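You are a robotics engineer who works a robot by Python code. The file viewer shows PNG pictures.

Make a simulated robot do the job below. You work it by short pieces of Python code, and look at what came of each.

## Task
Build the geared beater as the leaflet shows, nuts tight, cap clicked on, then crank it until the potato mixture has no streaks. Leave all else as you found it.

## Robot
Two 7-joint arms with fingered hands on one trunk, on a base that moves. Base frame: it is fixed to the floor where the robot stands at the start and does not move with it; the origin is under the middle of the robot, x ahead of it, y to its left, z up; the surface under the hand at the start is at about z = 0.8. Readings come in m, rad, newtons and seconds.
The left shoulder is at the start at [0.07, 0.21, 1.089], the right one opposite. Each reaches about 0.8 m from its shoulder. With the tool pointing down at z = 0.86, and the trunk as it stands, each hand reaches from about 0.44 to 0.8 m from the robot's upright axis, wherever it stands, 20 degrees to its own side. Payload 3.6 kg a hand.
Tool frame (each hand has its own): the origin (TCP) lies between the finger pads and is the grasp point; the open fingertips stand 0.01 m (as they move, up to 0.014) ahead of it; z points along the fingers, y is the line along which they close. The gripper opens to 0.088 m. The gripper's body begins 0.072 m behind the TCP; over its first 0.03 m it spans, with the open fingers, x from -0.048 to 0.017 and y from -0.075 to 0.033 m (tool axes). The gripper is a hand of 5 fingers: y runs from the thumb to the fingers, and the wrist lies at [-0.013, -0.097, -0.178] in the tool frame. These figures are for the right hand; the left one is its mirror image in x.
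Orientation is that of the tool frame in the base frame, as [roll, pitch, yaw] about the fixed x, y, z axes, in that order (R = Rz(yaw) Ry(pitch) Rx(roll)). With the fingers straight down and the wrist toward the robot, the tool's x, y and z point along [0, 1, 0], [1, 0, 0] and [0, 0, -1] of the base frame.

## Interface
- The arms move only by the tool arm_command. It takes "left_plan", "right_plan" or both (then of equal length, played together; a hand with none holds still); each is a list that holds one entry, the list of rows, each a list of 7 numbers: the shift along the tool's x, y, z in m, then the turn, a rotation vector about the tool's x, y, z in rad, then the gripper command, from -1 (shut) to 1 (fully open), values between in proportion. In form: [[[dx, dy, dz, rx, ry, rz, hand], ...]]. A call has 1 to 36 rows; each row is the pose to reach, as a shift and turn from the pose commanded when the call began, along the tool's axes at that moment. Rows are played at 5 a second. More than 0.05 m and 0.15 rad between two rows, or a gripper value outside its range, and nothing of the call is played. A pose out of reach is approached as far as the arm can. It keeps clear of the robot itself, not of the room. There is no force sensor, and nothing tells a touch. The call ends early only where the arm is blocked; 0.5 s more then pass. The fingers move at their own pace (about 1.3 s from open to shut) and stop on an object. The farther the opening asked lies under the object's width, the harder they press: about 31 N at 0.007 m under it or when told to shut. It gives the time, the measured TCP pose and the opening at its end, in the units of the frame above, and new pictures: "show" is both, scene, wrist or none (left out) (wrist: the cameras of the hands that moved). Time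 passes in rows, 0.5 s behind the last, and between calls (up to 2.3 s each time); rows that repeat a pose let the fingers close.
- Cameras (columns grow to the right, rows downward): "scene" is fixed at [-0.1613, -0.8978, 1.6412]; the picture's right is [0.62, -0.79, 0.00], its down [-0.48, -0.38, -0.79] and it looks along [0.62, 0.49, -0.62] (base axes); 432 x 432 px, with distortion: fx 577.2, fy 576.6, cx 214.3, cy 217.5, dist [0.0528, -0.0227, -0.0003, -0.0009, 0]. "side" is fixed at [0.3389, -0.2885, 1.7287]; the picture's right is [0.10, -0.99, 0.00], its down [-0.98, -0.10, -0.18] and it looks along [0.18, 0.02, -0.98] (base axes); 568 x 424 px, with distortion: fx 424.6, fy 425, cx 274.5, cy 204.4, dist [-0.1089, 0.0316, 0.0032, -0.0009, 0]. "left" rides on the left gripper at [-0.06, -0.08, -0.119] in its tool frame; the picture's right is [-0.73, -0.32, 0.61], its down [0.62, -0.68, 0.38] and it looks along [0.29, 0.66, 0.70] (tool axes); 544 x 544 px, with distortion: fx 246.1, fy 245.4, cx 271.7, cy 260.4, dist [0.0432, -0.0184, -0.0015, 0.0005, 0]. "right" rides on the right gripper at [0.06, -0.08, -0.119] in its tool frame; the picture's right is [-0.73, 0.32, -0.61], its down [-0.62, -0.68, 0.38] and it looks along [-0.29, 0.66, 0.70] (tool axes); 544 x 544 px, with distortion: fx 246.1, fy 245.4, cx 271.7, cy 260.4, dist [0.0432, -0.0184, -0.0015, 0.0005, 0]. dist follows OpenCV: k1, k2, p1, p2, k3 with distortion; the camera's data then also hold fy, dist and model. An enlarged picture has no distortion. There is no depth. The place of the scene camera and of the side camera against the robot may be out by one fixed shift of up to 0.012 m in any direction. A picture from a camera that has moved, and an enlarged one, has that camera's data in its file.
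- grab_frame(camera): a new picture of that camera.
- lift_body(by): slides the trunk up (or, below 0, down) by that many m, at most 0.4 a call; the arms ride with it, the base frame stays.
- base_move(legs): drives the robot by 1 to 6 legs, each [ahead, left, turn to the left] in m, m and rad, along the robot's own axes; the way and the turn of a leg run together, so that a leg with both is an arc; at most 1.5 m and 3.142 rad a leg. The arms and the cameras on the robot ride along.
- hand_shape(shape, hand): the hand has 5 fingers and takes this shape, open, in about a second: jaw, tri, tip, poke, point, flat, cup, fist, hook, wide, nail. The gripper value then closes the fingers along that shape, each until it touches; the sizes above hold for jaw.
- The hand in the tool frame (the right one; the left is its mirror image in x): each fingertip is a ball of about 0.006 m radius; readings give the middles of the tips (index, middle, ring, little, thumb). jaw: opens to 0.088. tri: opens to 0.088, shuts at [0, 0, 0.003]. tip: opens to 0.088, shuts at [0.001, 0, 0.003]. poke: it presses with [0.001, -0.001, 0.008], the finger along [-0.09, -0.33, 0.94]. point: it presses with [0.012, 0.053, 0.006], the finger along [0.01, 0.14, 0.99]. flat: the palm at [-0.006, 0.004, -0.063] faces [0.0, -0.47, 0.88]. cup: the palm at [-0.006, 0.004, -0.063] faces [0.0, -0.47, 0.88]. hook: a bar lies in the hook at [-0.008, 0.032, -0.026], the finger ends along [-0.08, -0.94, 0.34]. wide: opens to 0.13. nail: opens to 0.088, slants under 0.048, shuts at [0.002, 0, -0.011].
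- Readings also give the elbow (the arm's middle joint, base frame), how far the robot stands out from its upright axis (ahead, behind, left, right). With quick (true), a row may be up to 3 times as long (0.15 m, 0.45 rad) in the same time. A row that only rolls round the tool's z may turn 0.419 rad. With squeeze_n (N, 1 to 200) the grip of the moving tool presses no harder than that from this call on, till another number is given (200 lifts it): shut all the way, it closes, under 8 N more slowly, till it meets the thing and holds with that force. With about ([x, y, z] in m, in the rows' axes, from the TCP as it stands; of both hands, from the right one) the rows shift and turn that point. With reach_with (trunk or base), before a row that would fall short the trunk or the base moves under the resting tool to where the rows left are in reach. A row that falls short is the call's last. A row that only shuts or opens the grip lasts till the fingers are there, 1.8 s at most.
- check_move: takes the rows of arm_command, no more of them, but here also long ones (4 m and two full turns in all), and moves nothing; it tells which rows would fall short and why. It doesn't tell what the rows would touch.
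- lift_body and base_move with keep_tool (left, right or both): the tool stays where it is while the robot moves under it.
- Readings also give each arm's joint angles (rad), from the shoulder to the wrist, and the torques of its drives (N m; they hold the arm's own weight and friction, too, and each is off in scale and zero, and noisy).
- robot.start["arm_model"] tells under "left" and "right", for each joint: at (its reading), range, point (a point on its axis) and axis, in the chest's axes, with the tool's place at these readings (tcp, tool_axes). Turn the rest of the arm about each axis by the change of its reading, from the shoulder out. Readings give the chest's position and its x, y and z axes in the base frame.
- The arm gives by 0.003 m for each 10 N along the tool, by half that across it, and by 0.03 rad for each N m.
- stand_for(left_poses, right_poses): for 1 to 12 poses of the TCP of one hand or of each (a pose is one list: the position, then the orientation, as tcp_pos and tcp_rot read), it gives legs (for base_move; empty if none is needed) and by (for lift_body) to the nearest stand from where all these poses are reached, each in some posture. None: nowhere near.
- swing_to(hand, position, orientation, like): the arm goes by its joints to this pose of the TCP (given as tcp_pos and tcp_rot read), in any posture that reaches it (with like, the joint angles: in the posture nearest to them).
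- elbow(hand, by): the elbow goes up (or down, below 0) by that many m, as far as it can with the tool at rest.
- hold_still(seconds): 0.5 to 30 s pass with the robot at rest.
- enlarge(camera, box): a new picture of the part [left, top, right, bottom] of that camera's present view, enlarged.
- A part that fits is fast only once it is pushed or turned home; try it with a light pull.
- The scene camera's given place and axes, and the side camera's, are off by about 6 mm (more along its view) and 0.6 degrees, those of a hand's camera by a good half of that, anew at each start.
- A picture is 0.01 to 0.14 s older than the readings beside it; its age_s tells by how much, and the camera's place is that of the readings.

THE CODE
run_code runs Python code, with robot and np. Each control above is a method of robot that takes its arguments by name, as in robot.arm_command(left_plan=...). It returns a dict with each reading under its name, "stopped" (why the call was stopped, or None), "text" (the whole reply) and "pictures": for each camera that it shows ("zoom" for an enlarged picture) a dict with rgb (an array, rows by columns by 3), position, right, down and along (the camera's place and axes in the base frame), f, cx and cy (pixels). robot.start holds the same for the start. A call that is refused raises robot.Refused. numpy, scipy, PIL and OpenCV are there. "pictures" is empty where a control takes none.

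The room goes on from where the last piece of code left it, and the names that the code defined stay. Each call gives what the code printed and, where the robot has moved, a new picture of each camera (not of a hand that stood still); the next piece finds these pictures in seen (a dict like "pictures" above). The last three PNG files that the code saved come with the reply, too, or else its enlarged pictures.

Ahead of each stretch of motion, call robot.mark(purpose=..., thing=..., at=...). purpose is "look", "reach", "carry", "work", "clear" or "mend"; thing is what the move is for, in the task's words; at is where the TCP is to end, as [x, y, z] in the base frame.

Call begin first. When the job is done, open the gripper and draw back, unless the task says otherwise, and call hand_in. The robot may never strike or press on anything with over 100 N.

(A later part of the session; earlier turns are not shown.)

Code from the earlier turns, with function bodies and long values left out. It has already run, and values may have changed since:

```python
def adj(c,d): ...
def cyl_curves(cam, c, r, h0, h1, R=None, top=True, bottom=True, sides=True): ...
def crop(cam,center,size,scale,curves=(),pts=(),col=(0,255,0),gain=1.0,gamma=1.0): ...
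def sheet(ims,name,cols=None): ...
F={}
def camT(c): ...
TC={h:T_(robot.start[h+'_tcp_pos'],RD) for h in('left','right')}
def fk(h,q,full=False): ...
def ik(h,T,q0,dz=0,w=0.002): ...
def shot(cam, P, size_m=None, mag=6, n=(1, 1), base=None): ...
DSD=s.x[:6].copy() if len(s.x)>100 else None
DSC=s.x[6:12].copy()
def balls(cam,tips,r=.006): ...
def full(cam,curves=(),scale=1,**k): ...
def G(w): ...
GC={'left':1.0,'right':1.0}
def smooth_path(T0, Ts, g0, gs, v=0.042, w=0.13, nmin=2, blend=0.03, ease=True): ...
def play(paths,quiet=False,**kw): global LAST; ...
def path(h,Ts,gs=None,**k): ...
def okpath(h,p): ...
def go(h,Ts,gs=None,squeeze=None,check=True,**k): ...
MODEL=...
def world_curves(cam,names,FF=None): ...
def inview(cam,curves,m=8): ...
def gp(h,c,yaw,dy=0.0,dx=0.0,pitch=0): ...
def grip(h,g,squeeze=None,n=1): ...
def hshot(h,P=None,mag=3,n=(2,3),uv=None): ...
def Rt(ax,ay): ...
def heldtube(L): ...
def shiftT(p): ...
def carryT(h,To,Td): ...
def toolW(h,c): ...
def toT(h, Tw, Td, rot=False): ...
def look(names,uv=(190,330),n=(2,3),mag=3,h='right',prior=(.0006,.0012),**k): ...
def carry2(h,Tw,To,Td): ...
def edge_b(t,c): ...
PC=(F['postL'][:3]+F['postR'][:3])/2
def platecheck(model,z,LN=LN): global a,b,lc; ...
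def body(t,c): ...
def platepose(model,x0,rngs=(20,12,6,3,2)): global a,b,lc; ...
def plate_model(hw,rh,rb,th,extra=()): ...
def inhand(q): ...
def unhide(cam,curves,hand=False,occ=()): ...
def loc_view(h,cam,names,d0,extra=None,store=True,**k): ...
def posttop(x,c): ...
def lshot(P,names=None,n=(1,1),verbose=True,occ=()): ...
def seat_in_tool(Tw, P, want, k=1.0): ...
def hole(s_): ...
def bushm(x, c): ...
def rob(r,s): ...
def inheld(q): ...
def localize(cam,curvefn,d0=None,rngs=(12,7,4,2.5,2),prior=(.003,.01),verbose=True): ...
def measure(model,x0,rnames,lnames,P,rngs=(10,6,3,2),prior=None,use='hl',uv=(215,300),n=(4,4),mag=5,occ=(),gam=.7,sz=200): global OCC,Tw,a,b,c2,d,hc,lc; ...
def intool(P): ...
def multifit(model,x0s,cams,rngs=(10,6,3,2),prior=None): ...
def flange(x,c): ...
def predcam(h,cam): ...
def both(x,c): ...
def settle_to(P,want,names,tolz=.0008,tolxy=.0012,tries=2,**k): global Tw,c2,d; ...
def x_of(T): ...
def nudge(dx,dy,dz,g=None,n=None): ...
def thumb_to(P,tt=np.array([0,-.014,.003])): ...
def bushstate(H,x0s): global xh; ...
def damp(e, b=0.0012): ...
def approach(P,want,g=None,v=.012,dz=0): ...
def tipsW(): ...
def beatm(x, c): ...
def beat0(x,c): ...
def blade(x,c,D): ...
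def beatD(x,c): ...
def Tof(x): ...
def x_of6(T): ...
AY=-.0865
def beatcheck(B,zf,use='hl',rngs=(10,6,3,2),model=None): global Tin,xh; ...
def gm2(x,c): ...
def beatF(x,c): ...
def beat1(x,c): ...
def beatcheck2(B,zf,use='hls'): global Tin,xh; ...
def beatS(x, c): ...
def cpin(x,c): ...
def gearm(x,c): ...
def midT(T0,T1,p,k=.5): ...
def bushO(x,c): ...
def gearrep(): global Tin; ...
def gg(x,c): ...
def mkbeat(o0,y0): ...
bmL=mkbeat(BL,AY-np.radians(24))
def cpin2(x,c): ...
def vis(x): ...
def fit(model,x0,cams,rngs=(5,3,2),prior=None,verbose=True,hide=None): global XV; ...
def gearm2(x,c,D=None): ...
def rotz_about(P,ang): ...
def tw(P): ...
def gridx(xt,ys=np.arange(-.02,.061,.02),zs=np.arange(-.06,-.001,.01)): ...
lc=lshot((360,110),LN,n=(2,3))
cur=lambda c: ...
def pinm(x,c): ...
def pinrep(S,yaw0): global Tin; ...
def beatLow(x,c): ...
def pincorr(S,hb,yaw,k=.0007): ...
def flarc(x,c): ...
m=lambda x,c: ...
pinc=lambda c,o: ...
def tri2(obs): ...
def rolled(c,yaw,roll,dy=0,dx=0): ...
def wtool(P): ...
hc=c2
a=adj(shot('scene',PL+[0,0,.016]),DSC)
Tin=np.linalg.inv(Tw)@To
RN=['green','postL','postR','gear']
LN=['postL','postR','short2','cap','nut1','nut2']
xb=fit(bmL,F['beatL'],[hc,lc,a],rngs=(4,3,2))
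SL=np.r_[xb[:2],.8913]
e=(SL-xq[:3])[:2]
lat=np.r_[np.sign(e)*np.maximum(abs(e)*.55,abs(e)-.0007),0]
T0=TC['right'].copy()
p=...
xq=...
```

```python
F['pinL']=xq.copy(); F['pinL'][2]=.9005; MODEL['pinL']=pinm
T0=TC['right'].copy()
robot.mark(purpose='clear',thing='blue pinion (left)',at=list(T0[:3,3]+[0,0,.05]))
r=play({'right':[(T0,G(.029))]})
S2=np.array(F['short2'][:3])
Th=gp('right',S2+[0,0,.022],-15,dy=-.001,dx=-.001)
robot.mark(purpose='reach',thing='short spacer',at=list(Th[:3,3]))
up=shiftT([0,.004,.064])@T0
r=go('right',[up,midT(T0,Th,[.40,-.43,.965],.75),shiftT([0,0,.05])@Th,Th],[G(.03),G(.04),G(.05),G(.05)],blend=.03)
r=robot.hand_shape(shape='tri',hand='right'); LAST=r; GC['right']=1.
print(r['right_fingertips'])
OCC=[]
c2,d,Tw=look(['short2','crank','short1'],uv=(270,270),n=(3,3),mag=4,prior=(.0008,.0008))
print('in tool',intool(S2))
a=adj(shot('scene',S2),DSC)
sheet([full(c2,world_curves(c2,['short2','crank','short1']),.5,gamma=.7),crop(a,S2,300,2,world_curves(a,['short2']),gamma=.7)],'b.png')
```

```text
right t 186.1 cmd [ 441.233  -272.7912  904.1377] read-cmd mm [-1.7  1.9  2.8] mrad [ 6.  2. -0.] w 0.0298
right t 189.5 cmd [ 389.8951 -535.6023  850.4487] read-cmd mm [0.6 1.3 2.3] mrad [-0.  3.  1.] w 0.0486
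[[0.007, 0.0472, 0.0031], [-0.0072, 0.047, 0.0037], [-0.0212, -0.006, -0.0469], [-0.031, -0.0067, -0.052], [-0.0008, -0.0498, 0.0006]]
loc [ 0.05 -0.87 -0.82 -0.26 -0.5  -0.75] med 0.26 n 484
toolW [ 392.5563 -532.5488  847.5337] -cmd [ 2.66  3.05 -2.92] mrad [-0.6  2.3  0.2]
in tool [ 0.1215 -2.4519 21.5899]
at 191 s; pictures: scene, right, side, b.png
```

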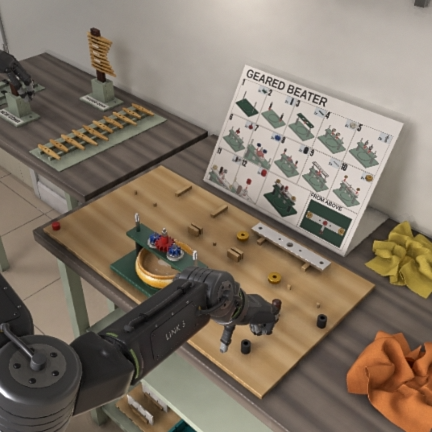

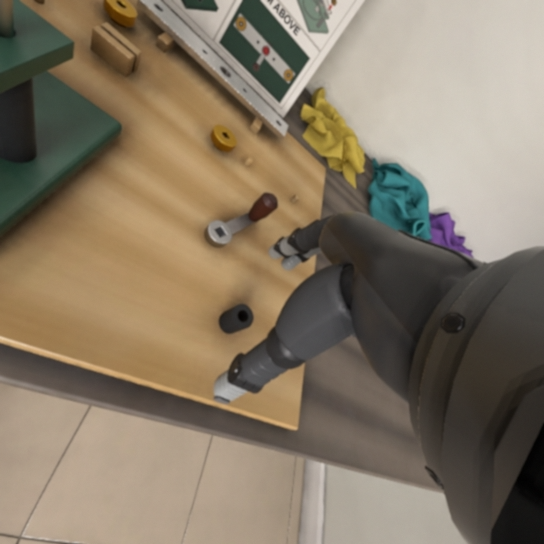

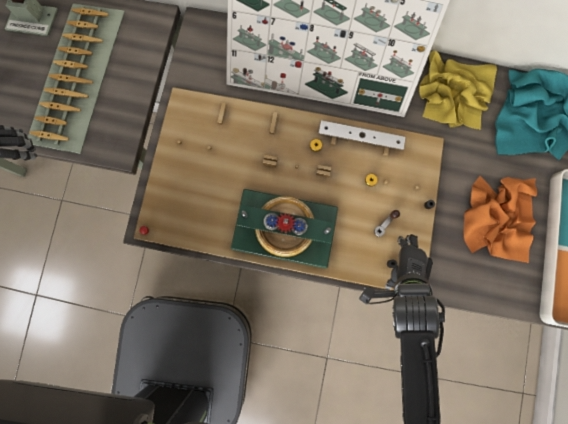

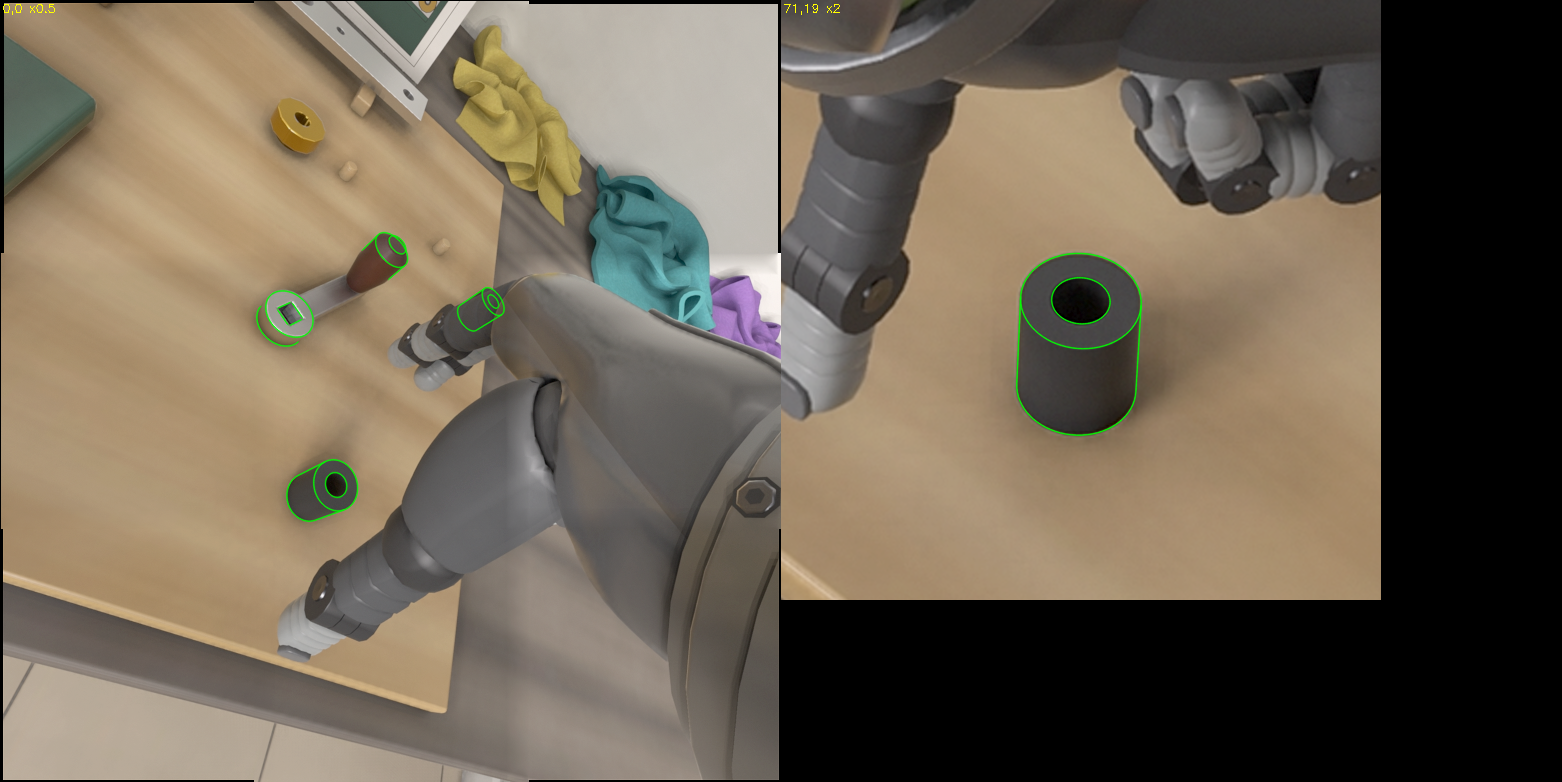

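```python
robot.mark(purpose='reach',thing='short spacer',at=list(S2-[0,0,.006]))
r=approach(S2,np.array([-.0002,-.0008,-.006]),g=G(.03),v=.008)
c2,d,Tw=look(['short2','crank'],uv=(250,270),n=(2,3),mag=4,prior=(.0008,.0008))
print('in tool',intool(S2),LAST['right_fingertips'])
e=intool(S2)
assert abs(e[0])<1.6 and abs(e[1]+.8)<2 and -9<e[2]<-3
r=grip('right',-1.,12)
print(LAST['right_fingertips'])
robot.mark(purpose='carry',thing='short spacer',at=[.448,-.219,.899])
r=nudge(0,0,.025,n=4)
c2,d,Tw=look(['crank','nut2','short1'],uv=(250,250),n=(2,3),mag=4,prior=(.0008,.0008)); hc=c2; hc['hand']=True
a=adj(shot('scene',S2+[0,0,.015]),DSC)
ht=heldtube(.02)
xt=multifit(ht,[[*(S2+[0,0,z-.02]),0,0] for z in(.023,.026)],[hc,a],rngs=(10,6,3,2))
print('bottom in tool',intool(xt))
sheet([crop(c2,xt[:3]+[0,0,.01],300,2,ht(xt,c2),gamma=.6),crop(a,xt[:3]+[0,0,.01],200,3,ht(xt,a),gamma=.6)],'b.png')
```

```text
right t 192.5 cmd [ 389.1864 -535.2772  822.862 ] read-cmd mm [-0.5  1.6  2.7] mrad [-1.  2.  1.] w 0.0315
loc [ 1.9  -0.62 -1.58 -0.09 -0.65 -0.76] med 0.33 n 446
toolW [ 392.417  -531.9755  819.5691] -cmd [ 3.23  3.3  -3.29] mrad [-0.6  1.2  0.2]
in tool [-0.4263 -2.2192 -6.3771] [[0.007, 0.0223, 0.004], [-0.0069, 0.0205, 0.003], [-0.0212, -0.0052, -0.0459], [-0.0294, -0.0067, -0.0518], [0.001, -0.0228, 0.0028]]
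right t 193.9 cmd [ 389.1864 -535.2772  822.862 ] read-cmd mm [-0.4  1.6  2.5] mrad [-0.  3.  1.] w 0.0098
[[0.0079, 0.0084, 0.0025], [-0.0065, 0.0099, 0.0033], [-0.0208, -0.0059, -0.0482], [-0.0295, -0.0065, -0.053], [0.0002, -0.012, 0.0017]]
right t 195.3 cmd [ 389.1864 -535.2772  847.862 ] read-cmd mm [-0.5  2.8  0.8] mrad [-0.  3.  1.] w 0.0086
loc [ 1.21 -1.12  0.46 -0.17 -1.08 -0.71] med 0.41 n 448
toolW [ 391.7885 -531.2915  844.7484] -cmd [ 2.6   3.99 -3.11] mrad [-0.5  1.7  0.3]
best 0.69 [ 390.36 -531.9   831.6    11.57   26.39]
bottom in tool [-0.9504 -1.203  13.1559]
at 195 s; pictures: scene, right, side, b.png
```

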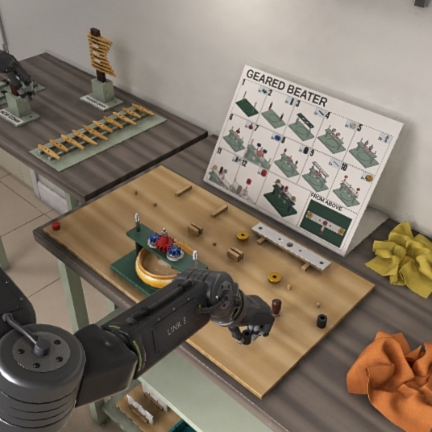

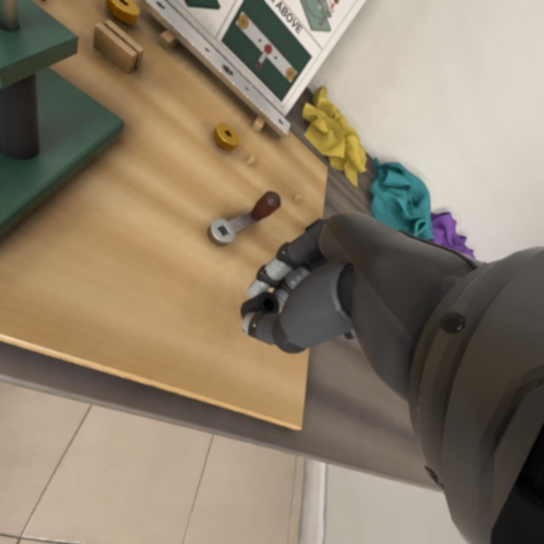

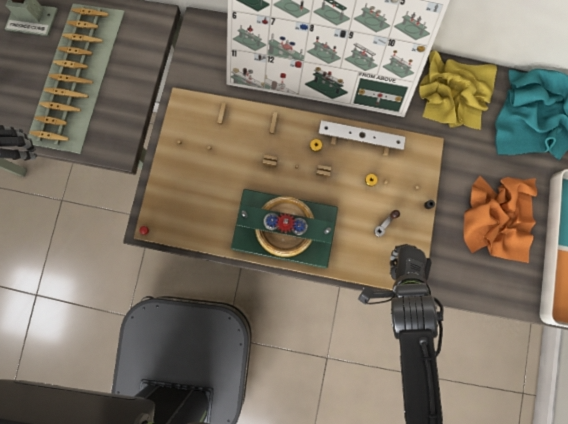

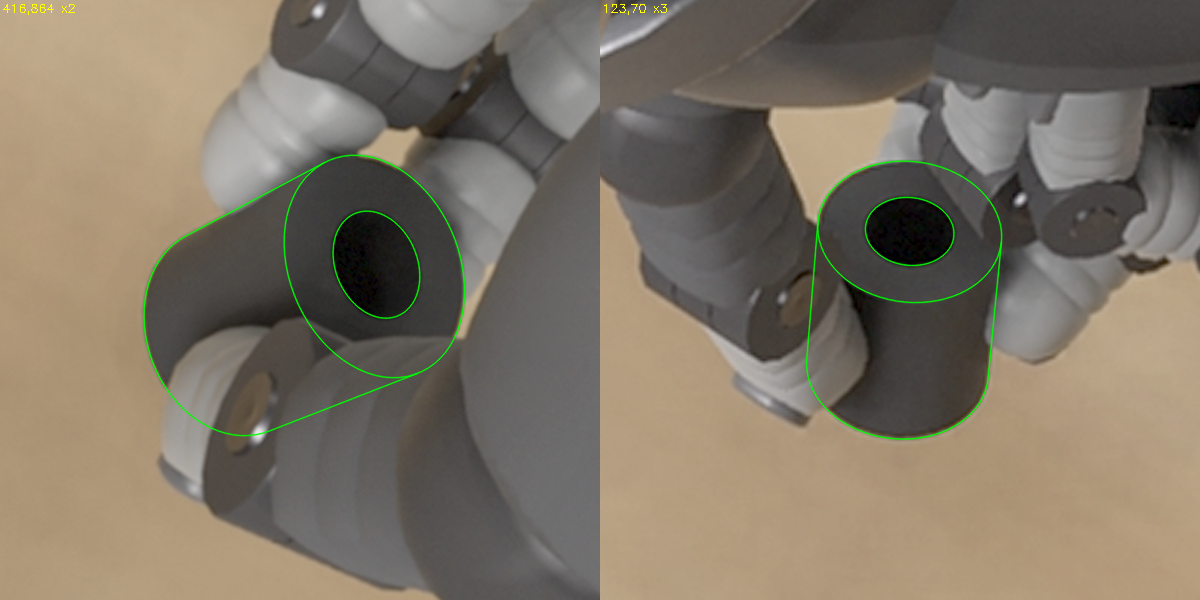

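```python
PLt=np.array(F['postL'][:3]); PRt=np.array(F['postR'][:3])
To=Tof(np.r_[xt,0]); Tin=np.linalg.inv(Tw)@To
Td=Tof(np.r_[PLt+[0,0,.005],0,0,np.radians(18)])
Tt=carry2('right',Tw,To,Td); Tt[:3,3]+=[.0005,-.001,0]
print(Tt[:3,3])
T0=TC['right']
r=go('right',[midT(T0,Tt,[.392,-.49,.92],.15),midT(T0,Tt,[.412,-.33,.97],.65),shiftT([0,0,.022])@Tt,Tt],v=.04,blend=.025)
RN=['green','postL','postR','gear','pinL']; LN=['postR','cap','nut1','nut2','green']
def tuberep(P):
    global Tin
    n=Rt(*xt[3:5])[:,2]; Tin=np.linalg.inv(Tw)@Tof(np.r_[xt,0])
    print('bottom',(xt[:3]-P)*1000,'top',(xt[:3]+.02*n-P)*1000,'in tool',intool(xt),'w',LAST['right_width'])
xt=measure(ht,lambda Tw:x_of(Tw@Tin),RN,LN,PLt+[0,0,.008],occ=[(PLt[0],PLt[1],.009,.931,.951)],use='hl',sz=240,rngs=(8,5,3,2)); tuberep(PLt)
```

```text
[ 0.4482 -0.2188  0.9481]
right t 198.8 cmd [ 448.1608 -218.763   948.052 ] read-cmd mm [-0.6  1.7  0.7] mrad [ 2. -5.  1.] w 0.0086
loc [ 1.32  0.16  0.08 -0.76  0.15 -0.33] med 0.49 n 414
toolW [ 450.6791 -214.663   944.4082] -cmd [ 2.52  4.1  -3.64] mrad [ 0.9 -4.9  0.6]
left cam moved [-0.38  0.21  0.15 -0.01  0.56 -0.72]
fit [ 449.92 -215.64  931.5     4.72   -1.8 ] med|r| 0.22 n 363
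bottom [ 0.4454 -0.8007  4.7358] top [ 0.4095 -0.895  24.7355] in tool [-0.8876 -1.2452 12.8815] w 0.0086
at 199 s; pictures: scene, right, side, a.png
```

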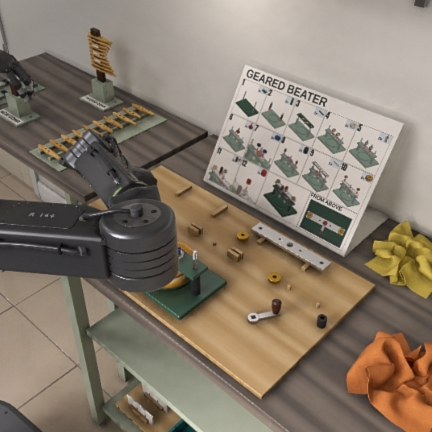

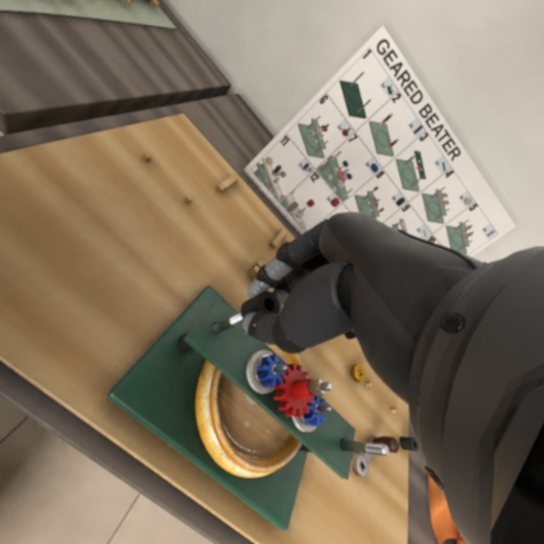

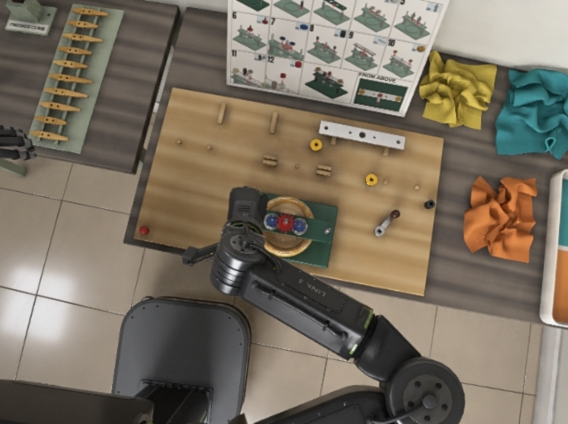

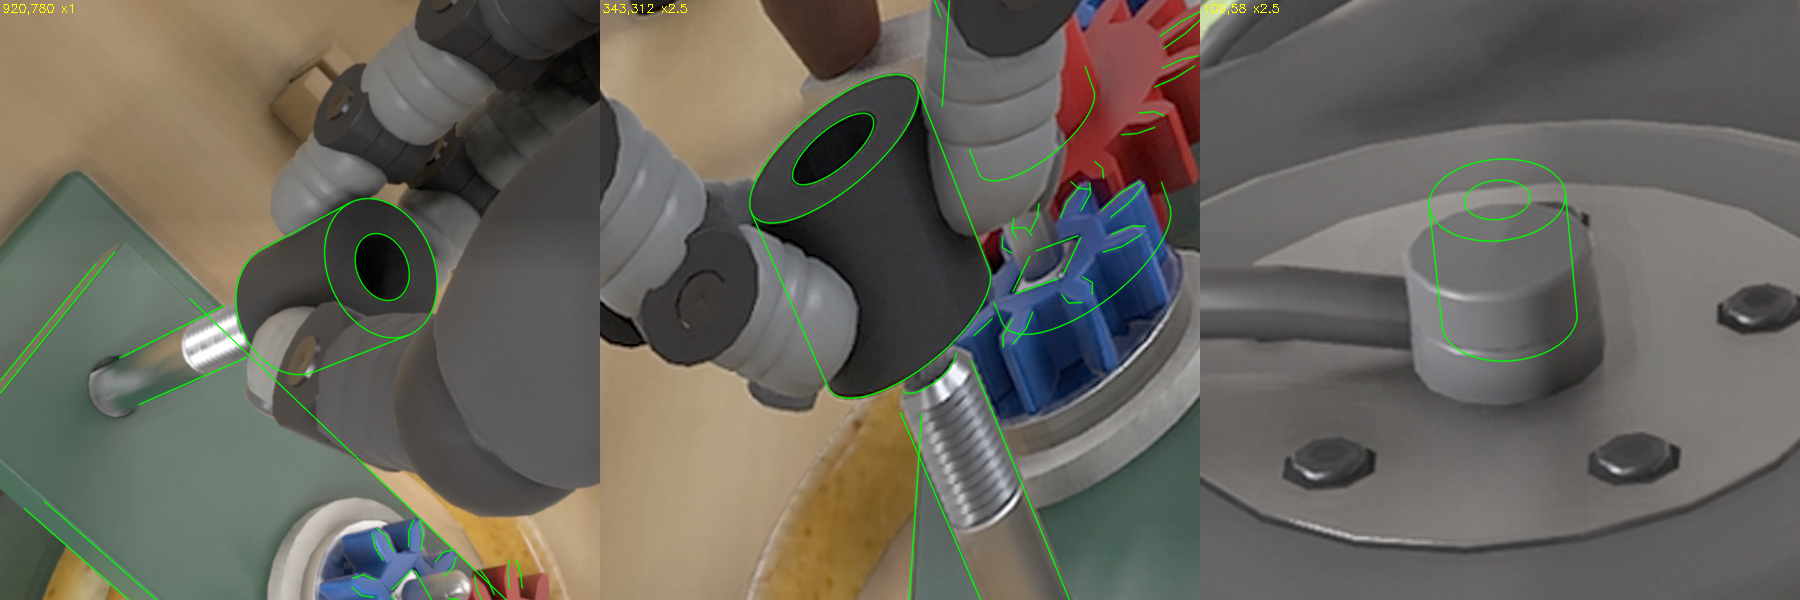

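```python
LN=['postL','postR','cap','nut1','nut2','pinL']
def tubem(P,hb,use='hl'):
    global xt
    xt=measure(ht,lambda Tw:x_of(Tw@Tin),RN,LN,P+[0,0,.008+min(hb,0)],occ=[(P[0],P[1],.0092,P[2]+hb,P[2]+hb+.02)],use=use,sz=240,rngs=(6,4,3,2)); tuberep(P)
def trim(e,dz,k=.0007,n=3):
    lat=np.r_[np.sign(e[:2])*np.maximum(abs(e[:2])*.55,abs(e[:2])-k),0]; T0=TC['right'].copy()
    u=np.arange(1,n+1)/n
    return play({'right':[(shiftT(lat*min(1,1.7*s_)+[0,0,dz*s_*s_*(3-2*s_)])@T0,GC['right']) for s_ in u]})
tubem(PLt,.0047)
r=trim(PLt-xt[:3],-(xt[2]-PLt[2]-.0015))
tubem(PLt,.0015)
```

```text
loc [ 1.32  0.17  0.08 -0.78  0.16 -0.35] med 0.48 n 416
toolW [ 450.6847 -214.6557  944.4117] -cmd [ 2.52  4.11 -3.64] mrad [ 0.8 -4.9  0.6]
left cam moved [-0.3   0.22 -0.17 -0.37  0.73 -0.65]
fit [ 450.03 -215.69  931.34    5.07   -1.82] med|r| 0.24 n 361
bottom [ 0.5557 -0.8524  4.5818] top [ 0.5193 -0.9539 24.5815] in tool [-0.9512 -1.149  13.0425] w 0.0086
right t 199.5 cmd [ 447.8551 -218.2942  944.9702] read-cmd mm [-0.3  2.2  2.7] mrad [ 2. -5.  1.] w 0.0086
loc [ 0.47  1.39  0.38 -0.14 -0.75 -2.8 ] med 0.39 n 421
toolW [ 449.8091 -212.5806  943.6574] -cmd [ 1.95  5.71 -1.31] mrad [ 1.5 -5.8 -1.9]
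left cam moved [-0.33  0.2  -0.23 -0.37  0.52 -0.62]
fit [ 449.54 -213.8   930.03    7.73   -2.29] med|r| 0.62 n 361
bottom [0.0683 1.038  3.2717] top [ 0.0225  0.8833 23.2711] in tool [-1.163  -0.7996 13.61  ] w 0.0086
at 200 s; pictures: scene, side, a.png
```

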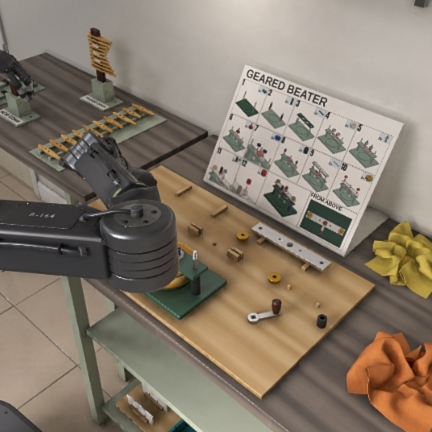

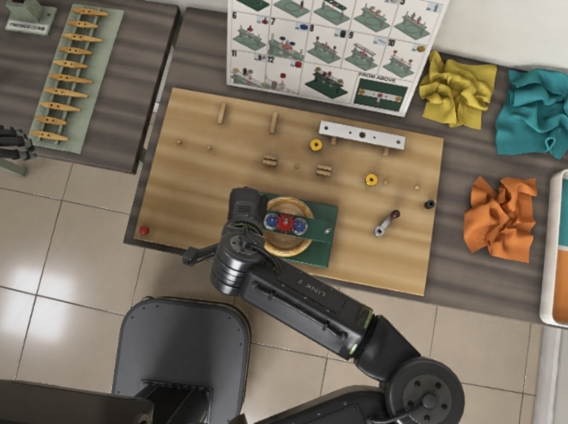

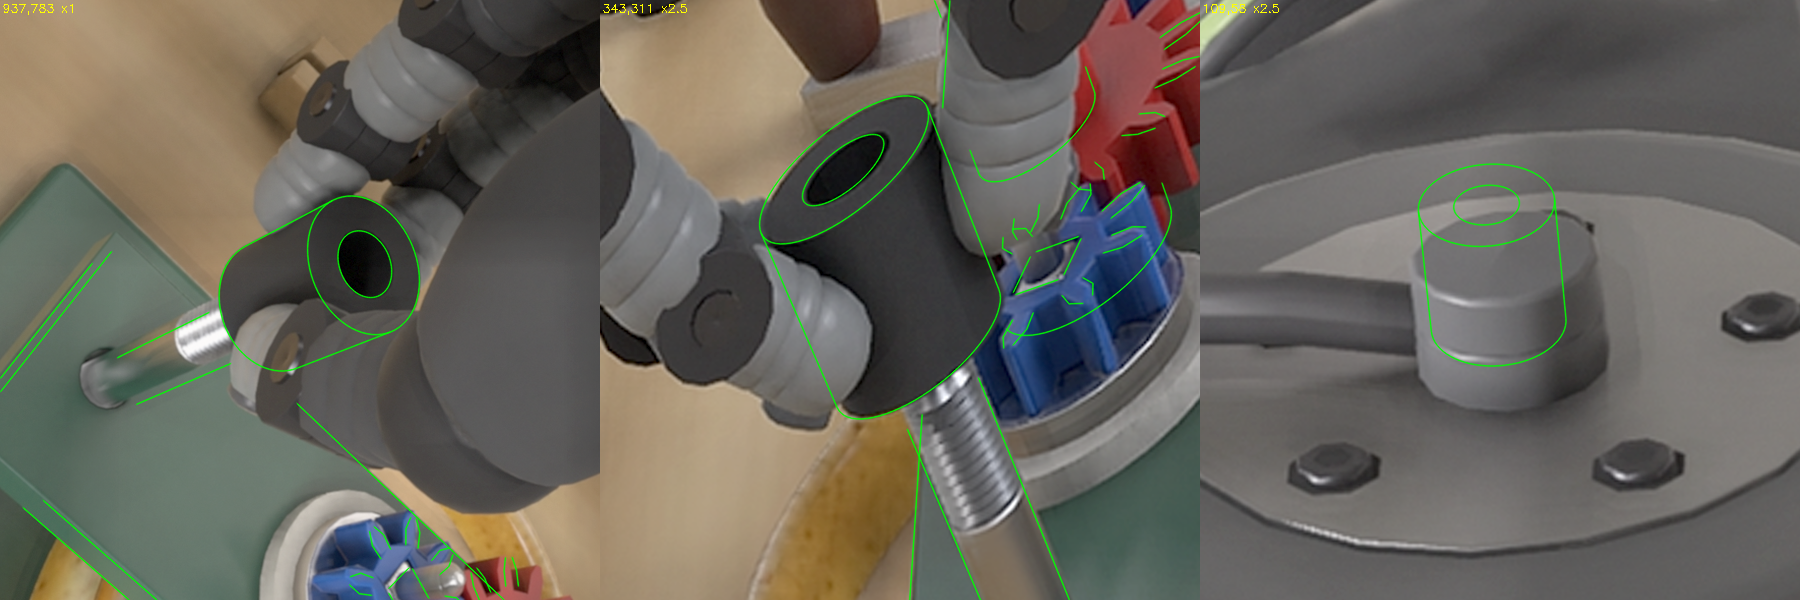

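```python
def sides(c,x,y,r,z0,z1): return cyl_curves(c,[x,y,0],r,z0,z1,top=False,bottom=False)
def relpost(P,zlo=.888,zhi=.909):
    m=lambda x,c: sides(c,x[0],x[1],.004,zlo,zhi)
    xp=fit(m,P[:2],[hc,lc],rngs=(10,6,3,2))
    def mt(x,c):
        R=Rt(xt[3],xt[4]); return cyl_curves(c,[x[0],x[1],xt[2]],.00893,0,.02,R,top=False,bottom=False)
    xs_=fit(mt,xt[:2],[hc,lc],rngs=(4,3,2))
    print('post-F',(xp-P[:2])*1000,'tube-post',(xs_-xp)*1000)
    sheet([crop(c,P-[0,0,.005],s_,700/s_,m(xp,c)+mt(xs_,c),gamma=.7) for c,s_ in((hc,450),(lc,240))],'a.png')
    return xs_-xp
e=relpost(PLt)
```

```text
fit [ 448.91 -212.78] med|r| 0.26 n 80
fit [ 449.17 -213.58] med|r| 0.31 n 47
post-F [-0.5623  2.0555] tube-post [ 0.2646 -0.7993]
at 200 s; pictures: a.png
```

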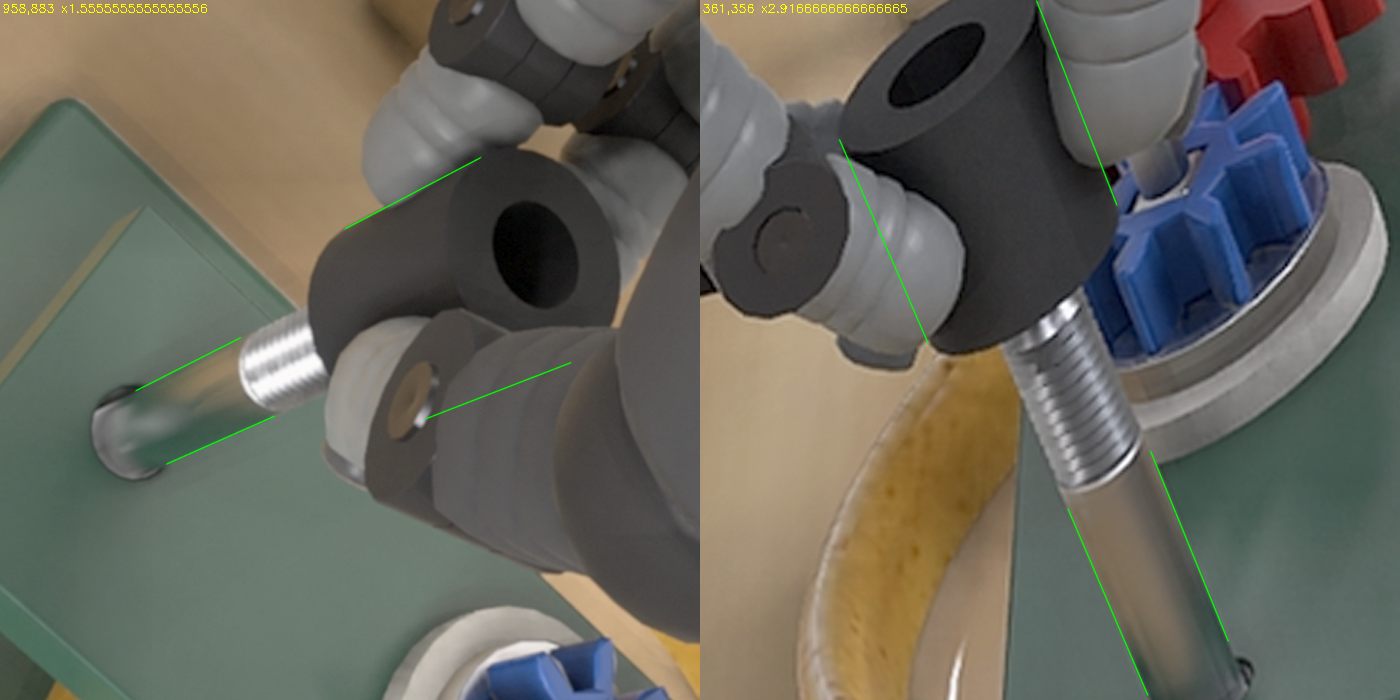

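```python
T0=TC['right'].copy()
r=play({'right':[(shiftT(v_)@T0,-1.) for v_ in([-.0001,.0005,0],[-.0001,.0006,-.001],[-.0001,.0006,-.003],[-.0001,.0006,-.0055],[-.0001,.0006,-.0065])]})
RN=['postL','postR','gear','pinL','pinR']
tubem(PLt,-.004); e=relpost(PLt)
```

```text
right t 201.1 cmd [ 447.7551 -217.6942  938.4702] read-cmd mm [0.8 1.9 1.8] mrad [ 2. -5.  1.] w 0.0086
loc [-0.79  2.15  1.6   0.24 -0.66 -3.04] med 0.43 n 412
toolW [ 449.5239 -211.4986  937.4452] -cmd [ 1.77  6.2  -1.03] mrad [ 1.9 -5.7 -2.1]
left cam moved [-0.4   0.3  -0.16 -0.45  0.41 -0.58]
fit [ 449.1  -212.51  923.88   25.11   -1.02] med|r| 0.6 n 364
bottom [-0.3658  2.3332 -2.8756] top [-0.3862  1.8311 17.118 ] in tool [-0.9481 -0.934  13.5394] w 0.0086
fit [ 448.88 -212.65] med|r| 0.31 n 79
fit [ 448.69 -212.29] med|r| 0.51 n 52
post-F [-0.5887  2.1944] tube-post [-0.188   0.3573]
at 201 s; pictures: scene, right, side, a.png
```

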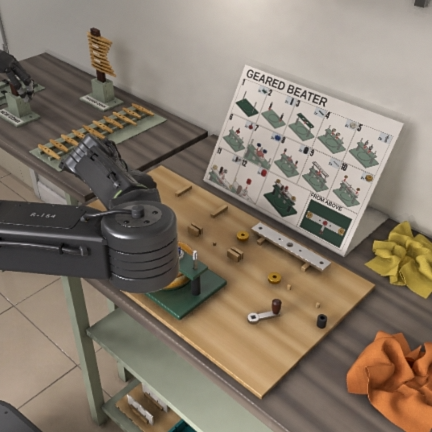

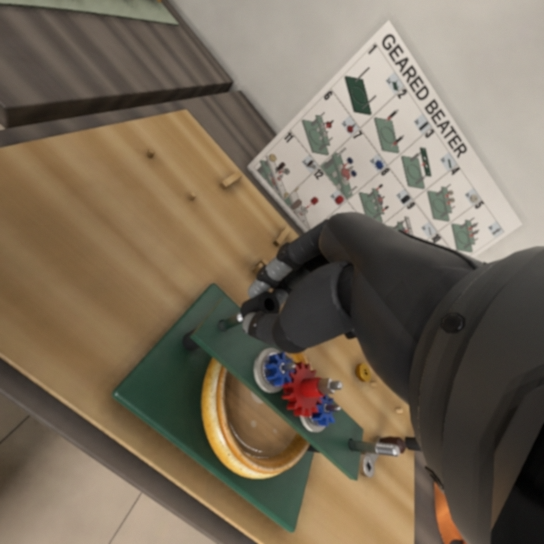

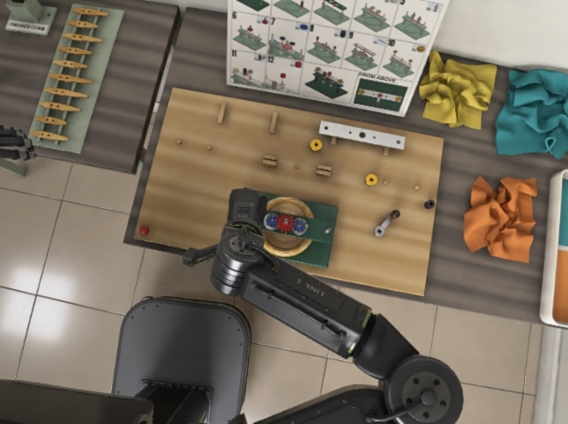

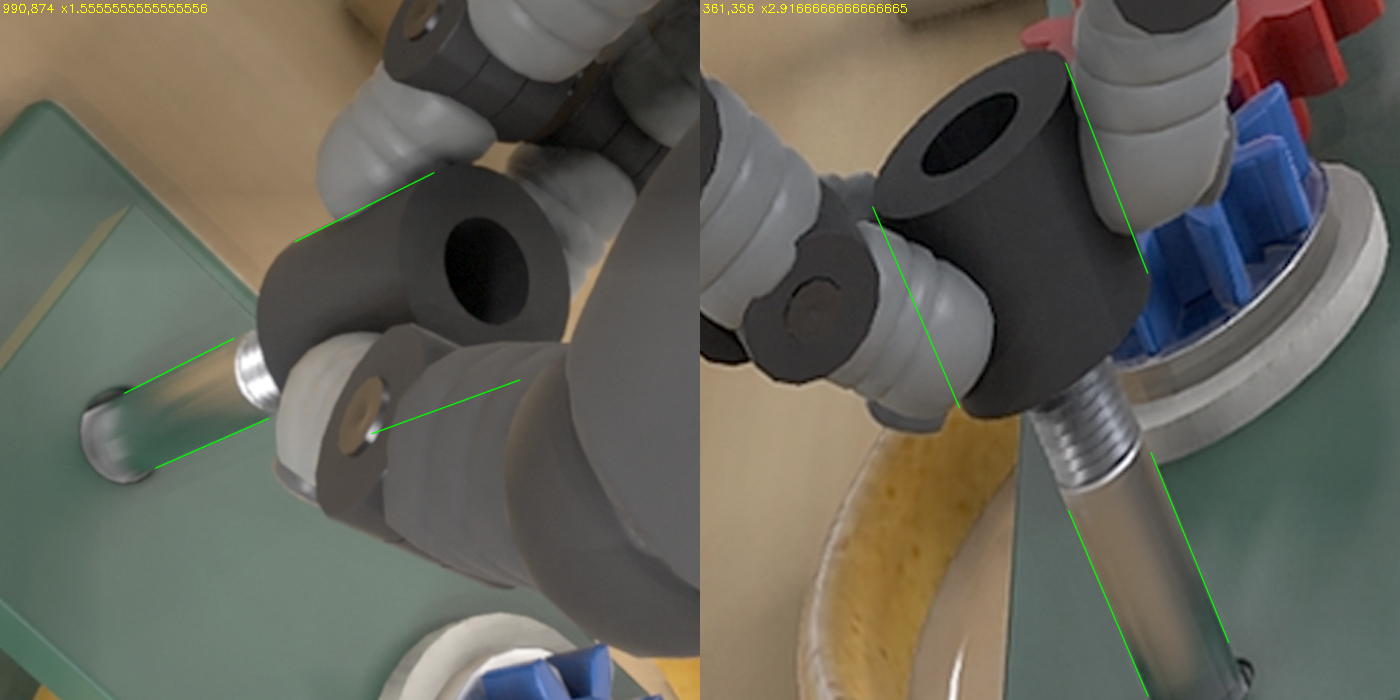

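```python
r=nudge(0,-.0002,-.0365,n=9)
RN=['green','postL','postR']
tubem(PLt,-.041)
```

```text
right t 203.3 cmd [ 447.7551 -217.8942  901.9702] read-cmd mm [0.3 1.7 2.6] mrad [ 2. -3.  1.] w 0.0087
loc [ 0.07 -0.29 -0.81  0.45  0.15 -0.62] med 0.22 n 126
toolW [ 449.9126 -214.0907  899.2476] -cmd [ 2.16  3.8  -2.72] mrad [ 2.  -2.9  0.3]
left cam moved [-0.15  0.21 -0.   -0.14  0.6  -0.74]
fit [ 448.73 -214.81  886.16   37.77   13.39] med|r| 0.33 n 354
bottom [ -0.7393   0.0257 -40.5959] top [ -0.4715  -0.7294 -20.612 ] in tool [-0.6273 -1.6294 13.0403] w 0.0087
at 203 s; pictures: scene, right, side, a.png
```

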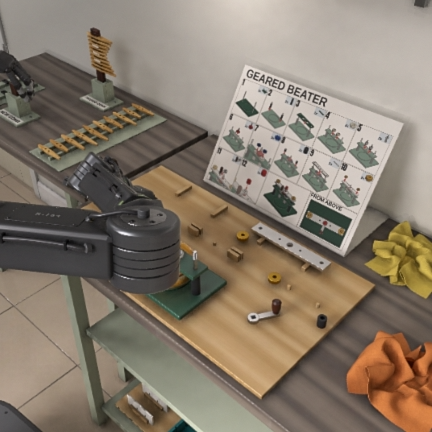

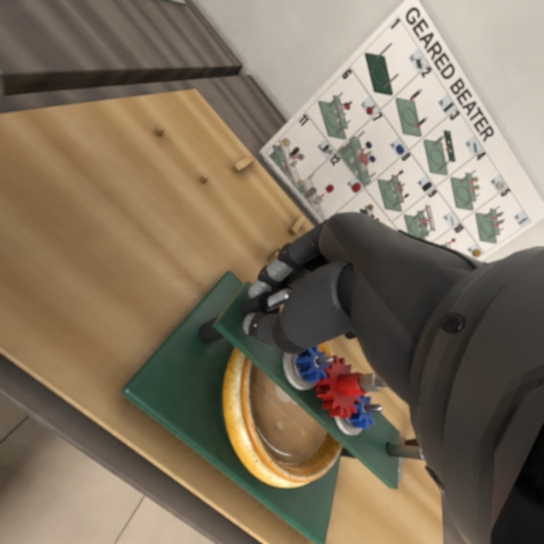

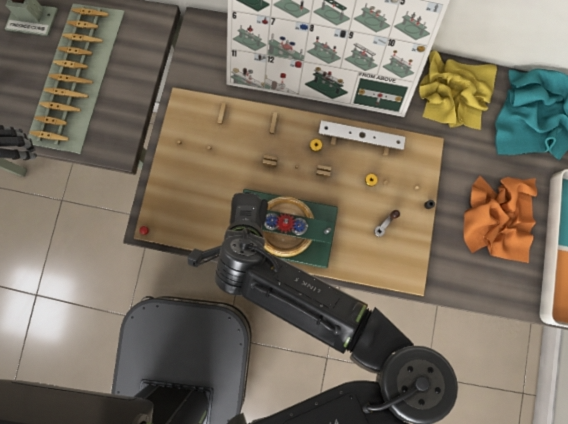

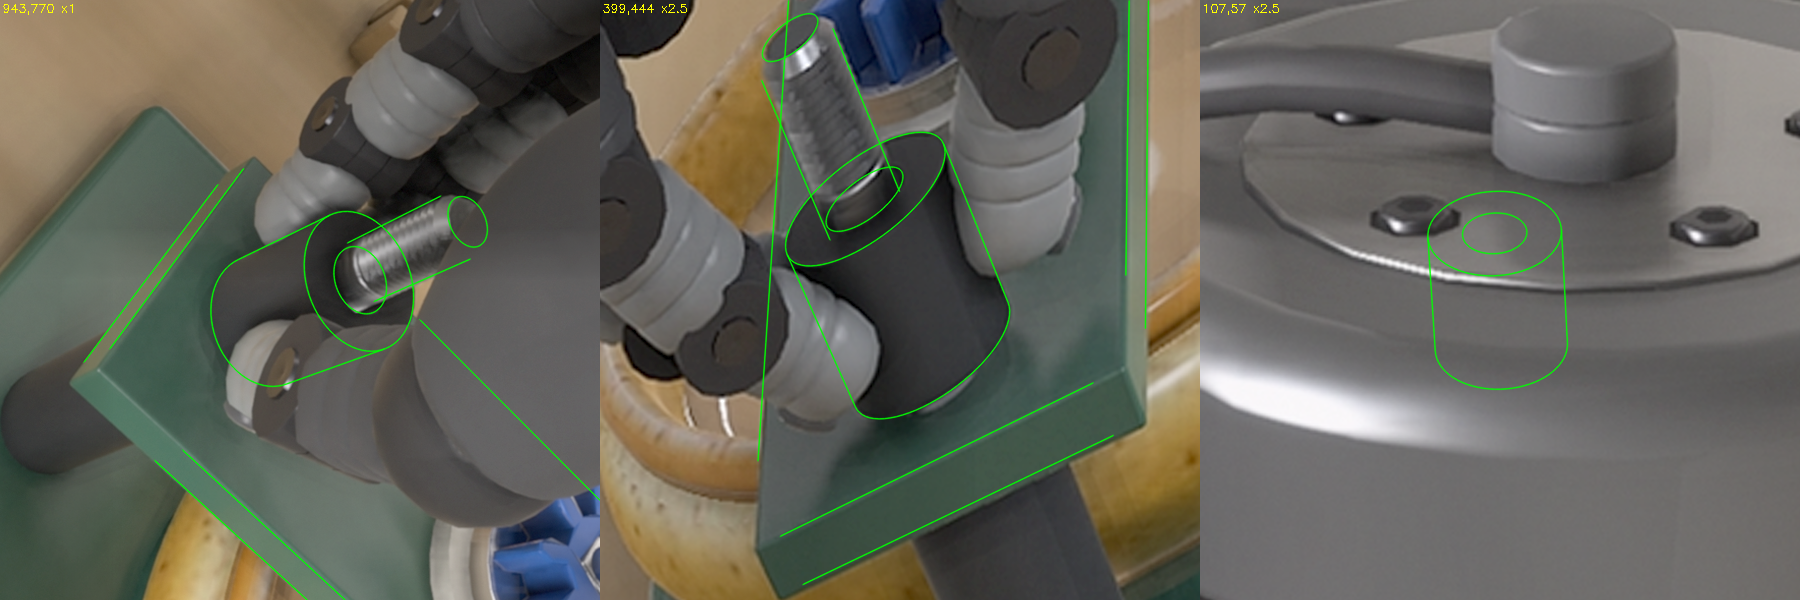

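```python
T0=shiftT([0,.0002,-.0024])@TC['right']
r=play({'right':[(shiftT([0,0,.001])@T0,-1.),(T0,-1.),(T0,G(.03))]})
robot.mark(purpose='clear',thing='short spacer',at=list(T0[:3,3]+[0,0,.06]))
S1=np.array(F['short1'][:3])
Th=gp('right',S1+[0,0,.016],-20,dy=-.002,dx=0)
up=shiftT([0,0,.062])@T0
robot.mark(purpose='reach',thing='second short spacer',at=list(Th[:3,3]))
r=go('right',[up,midT(T0,Th,[.505,-.43,.965],.6),shiftT([0,0,.045])@Th,Th],[G(.03),G(.034),G(.034),G(.034)],blend=.03)
OCC=[]
c2,d,Tw=look(['short1','crank','nut2','grey'],uv=(170,250),n=(3,3),mag=4,prior=(.0008,.0008))
print('in tool',intool(S1))
a=adj(shot('scene',S1),DSC)
lc=lshot((360,110),['postR','cap','nut1','nut2'],n=(2,3)); b=adj(shot('side',PC,n=(2,1)),DSD)
sheet([full(c2,world_curves(c2,['short1','crank','nut2','grey']),.5,gamma=.7),crop(a,S1,300,2,world_curves(a,['short1']),gamma=.7)],'b.png')
sheet([full(b,world_curves(b,['green','postL','postR','gear','pinL','pinR']),1.5,gamma=.7)],'a.png')
```

```text
right t 205.1 cmd [ 447.7551 -217.6942  899.5702] read-cmd mm [-1.1  1.2  2.6] mrad [ 1. -1.  2.] w 0.0298
right t 209.5 cmd [ 527.3362 -612.6716  844.4551] read-cmd mm [0.3 3.6 2.6] mrad [3. 0. 4.] w 0.0328
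loc [ 1.08 -1.29 -0.52  2.16 -2.89  0.15] med 0.39 n 715
toolW [ 530.8598 -607.7023  842.072 ] -cmd [ 3.52  4.97 -2.38] mrad [ 5.5 -2.4  4.4]
in tool [-1.2135 -3.7523 16.1084]
left cam moved [-0.26 -0.6  -0.53 -0.3   0.79 -0.37]
at 209 s; pictures: scene, right, side, b.png, a.png
```

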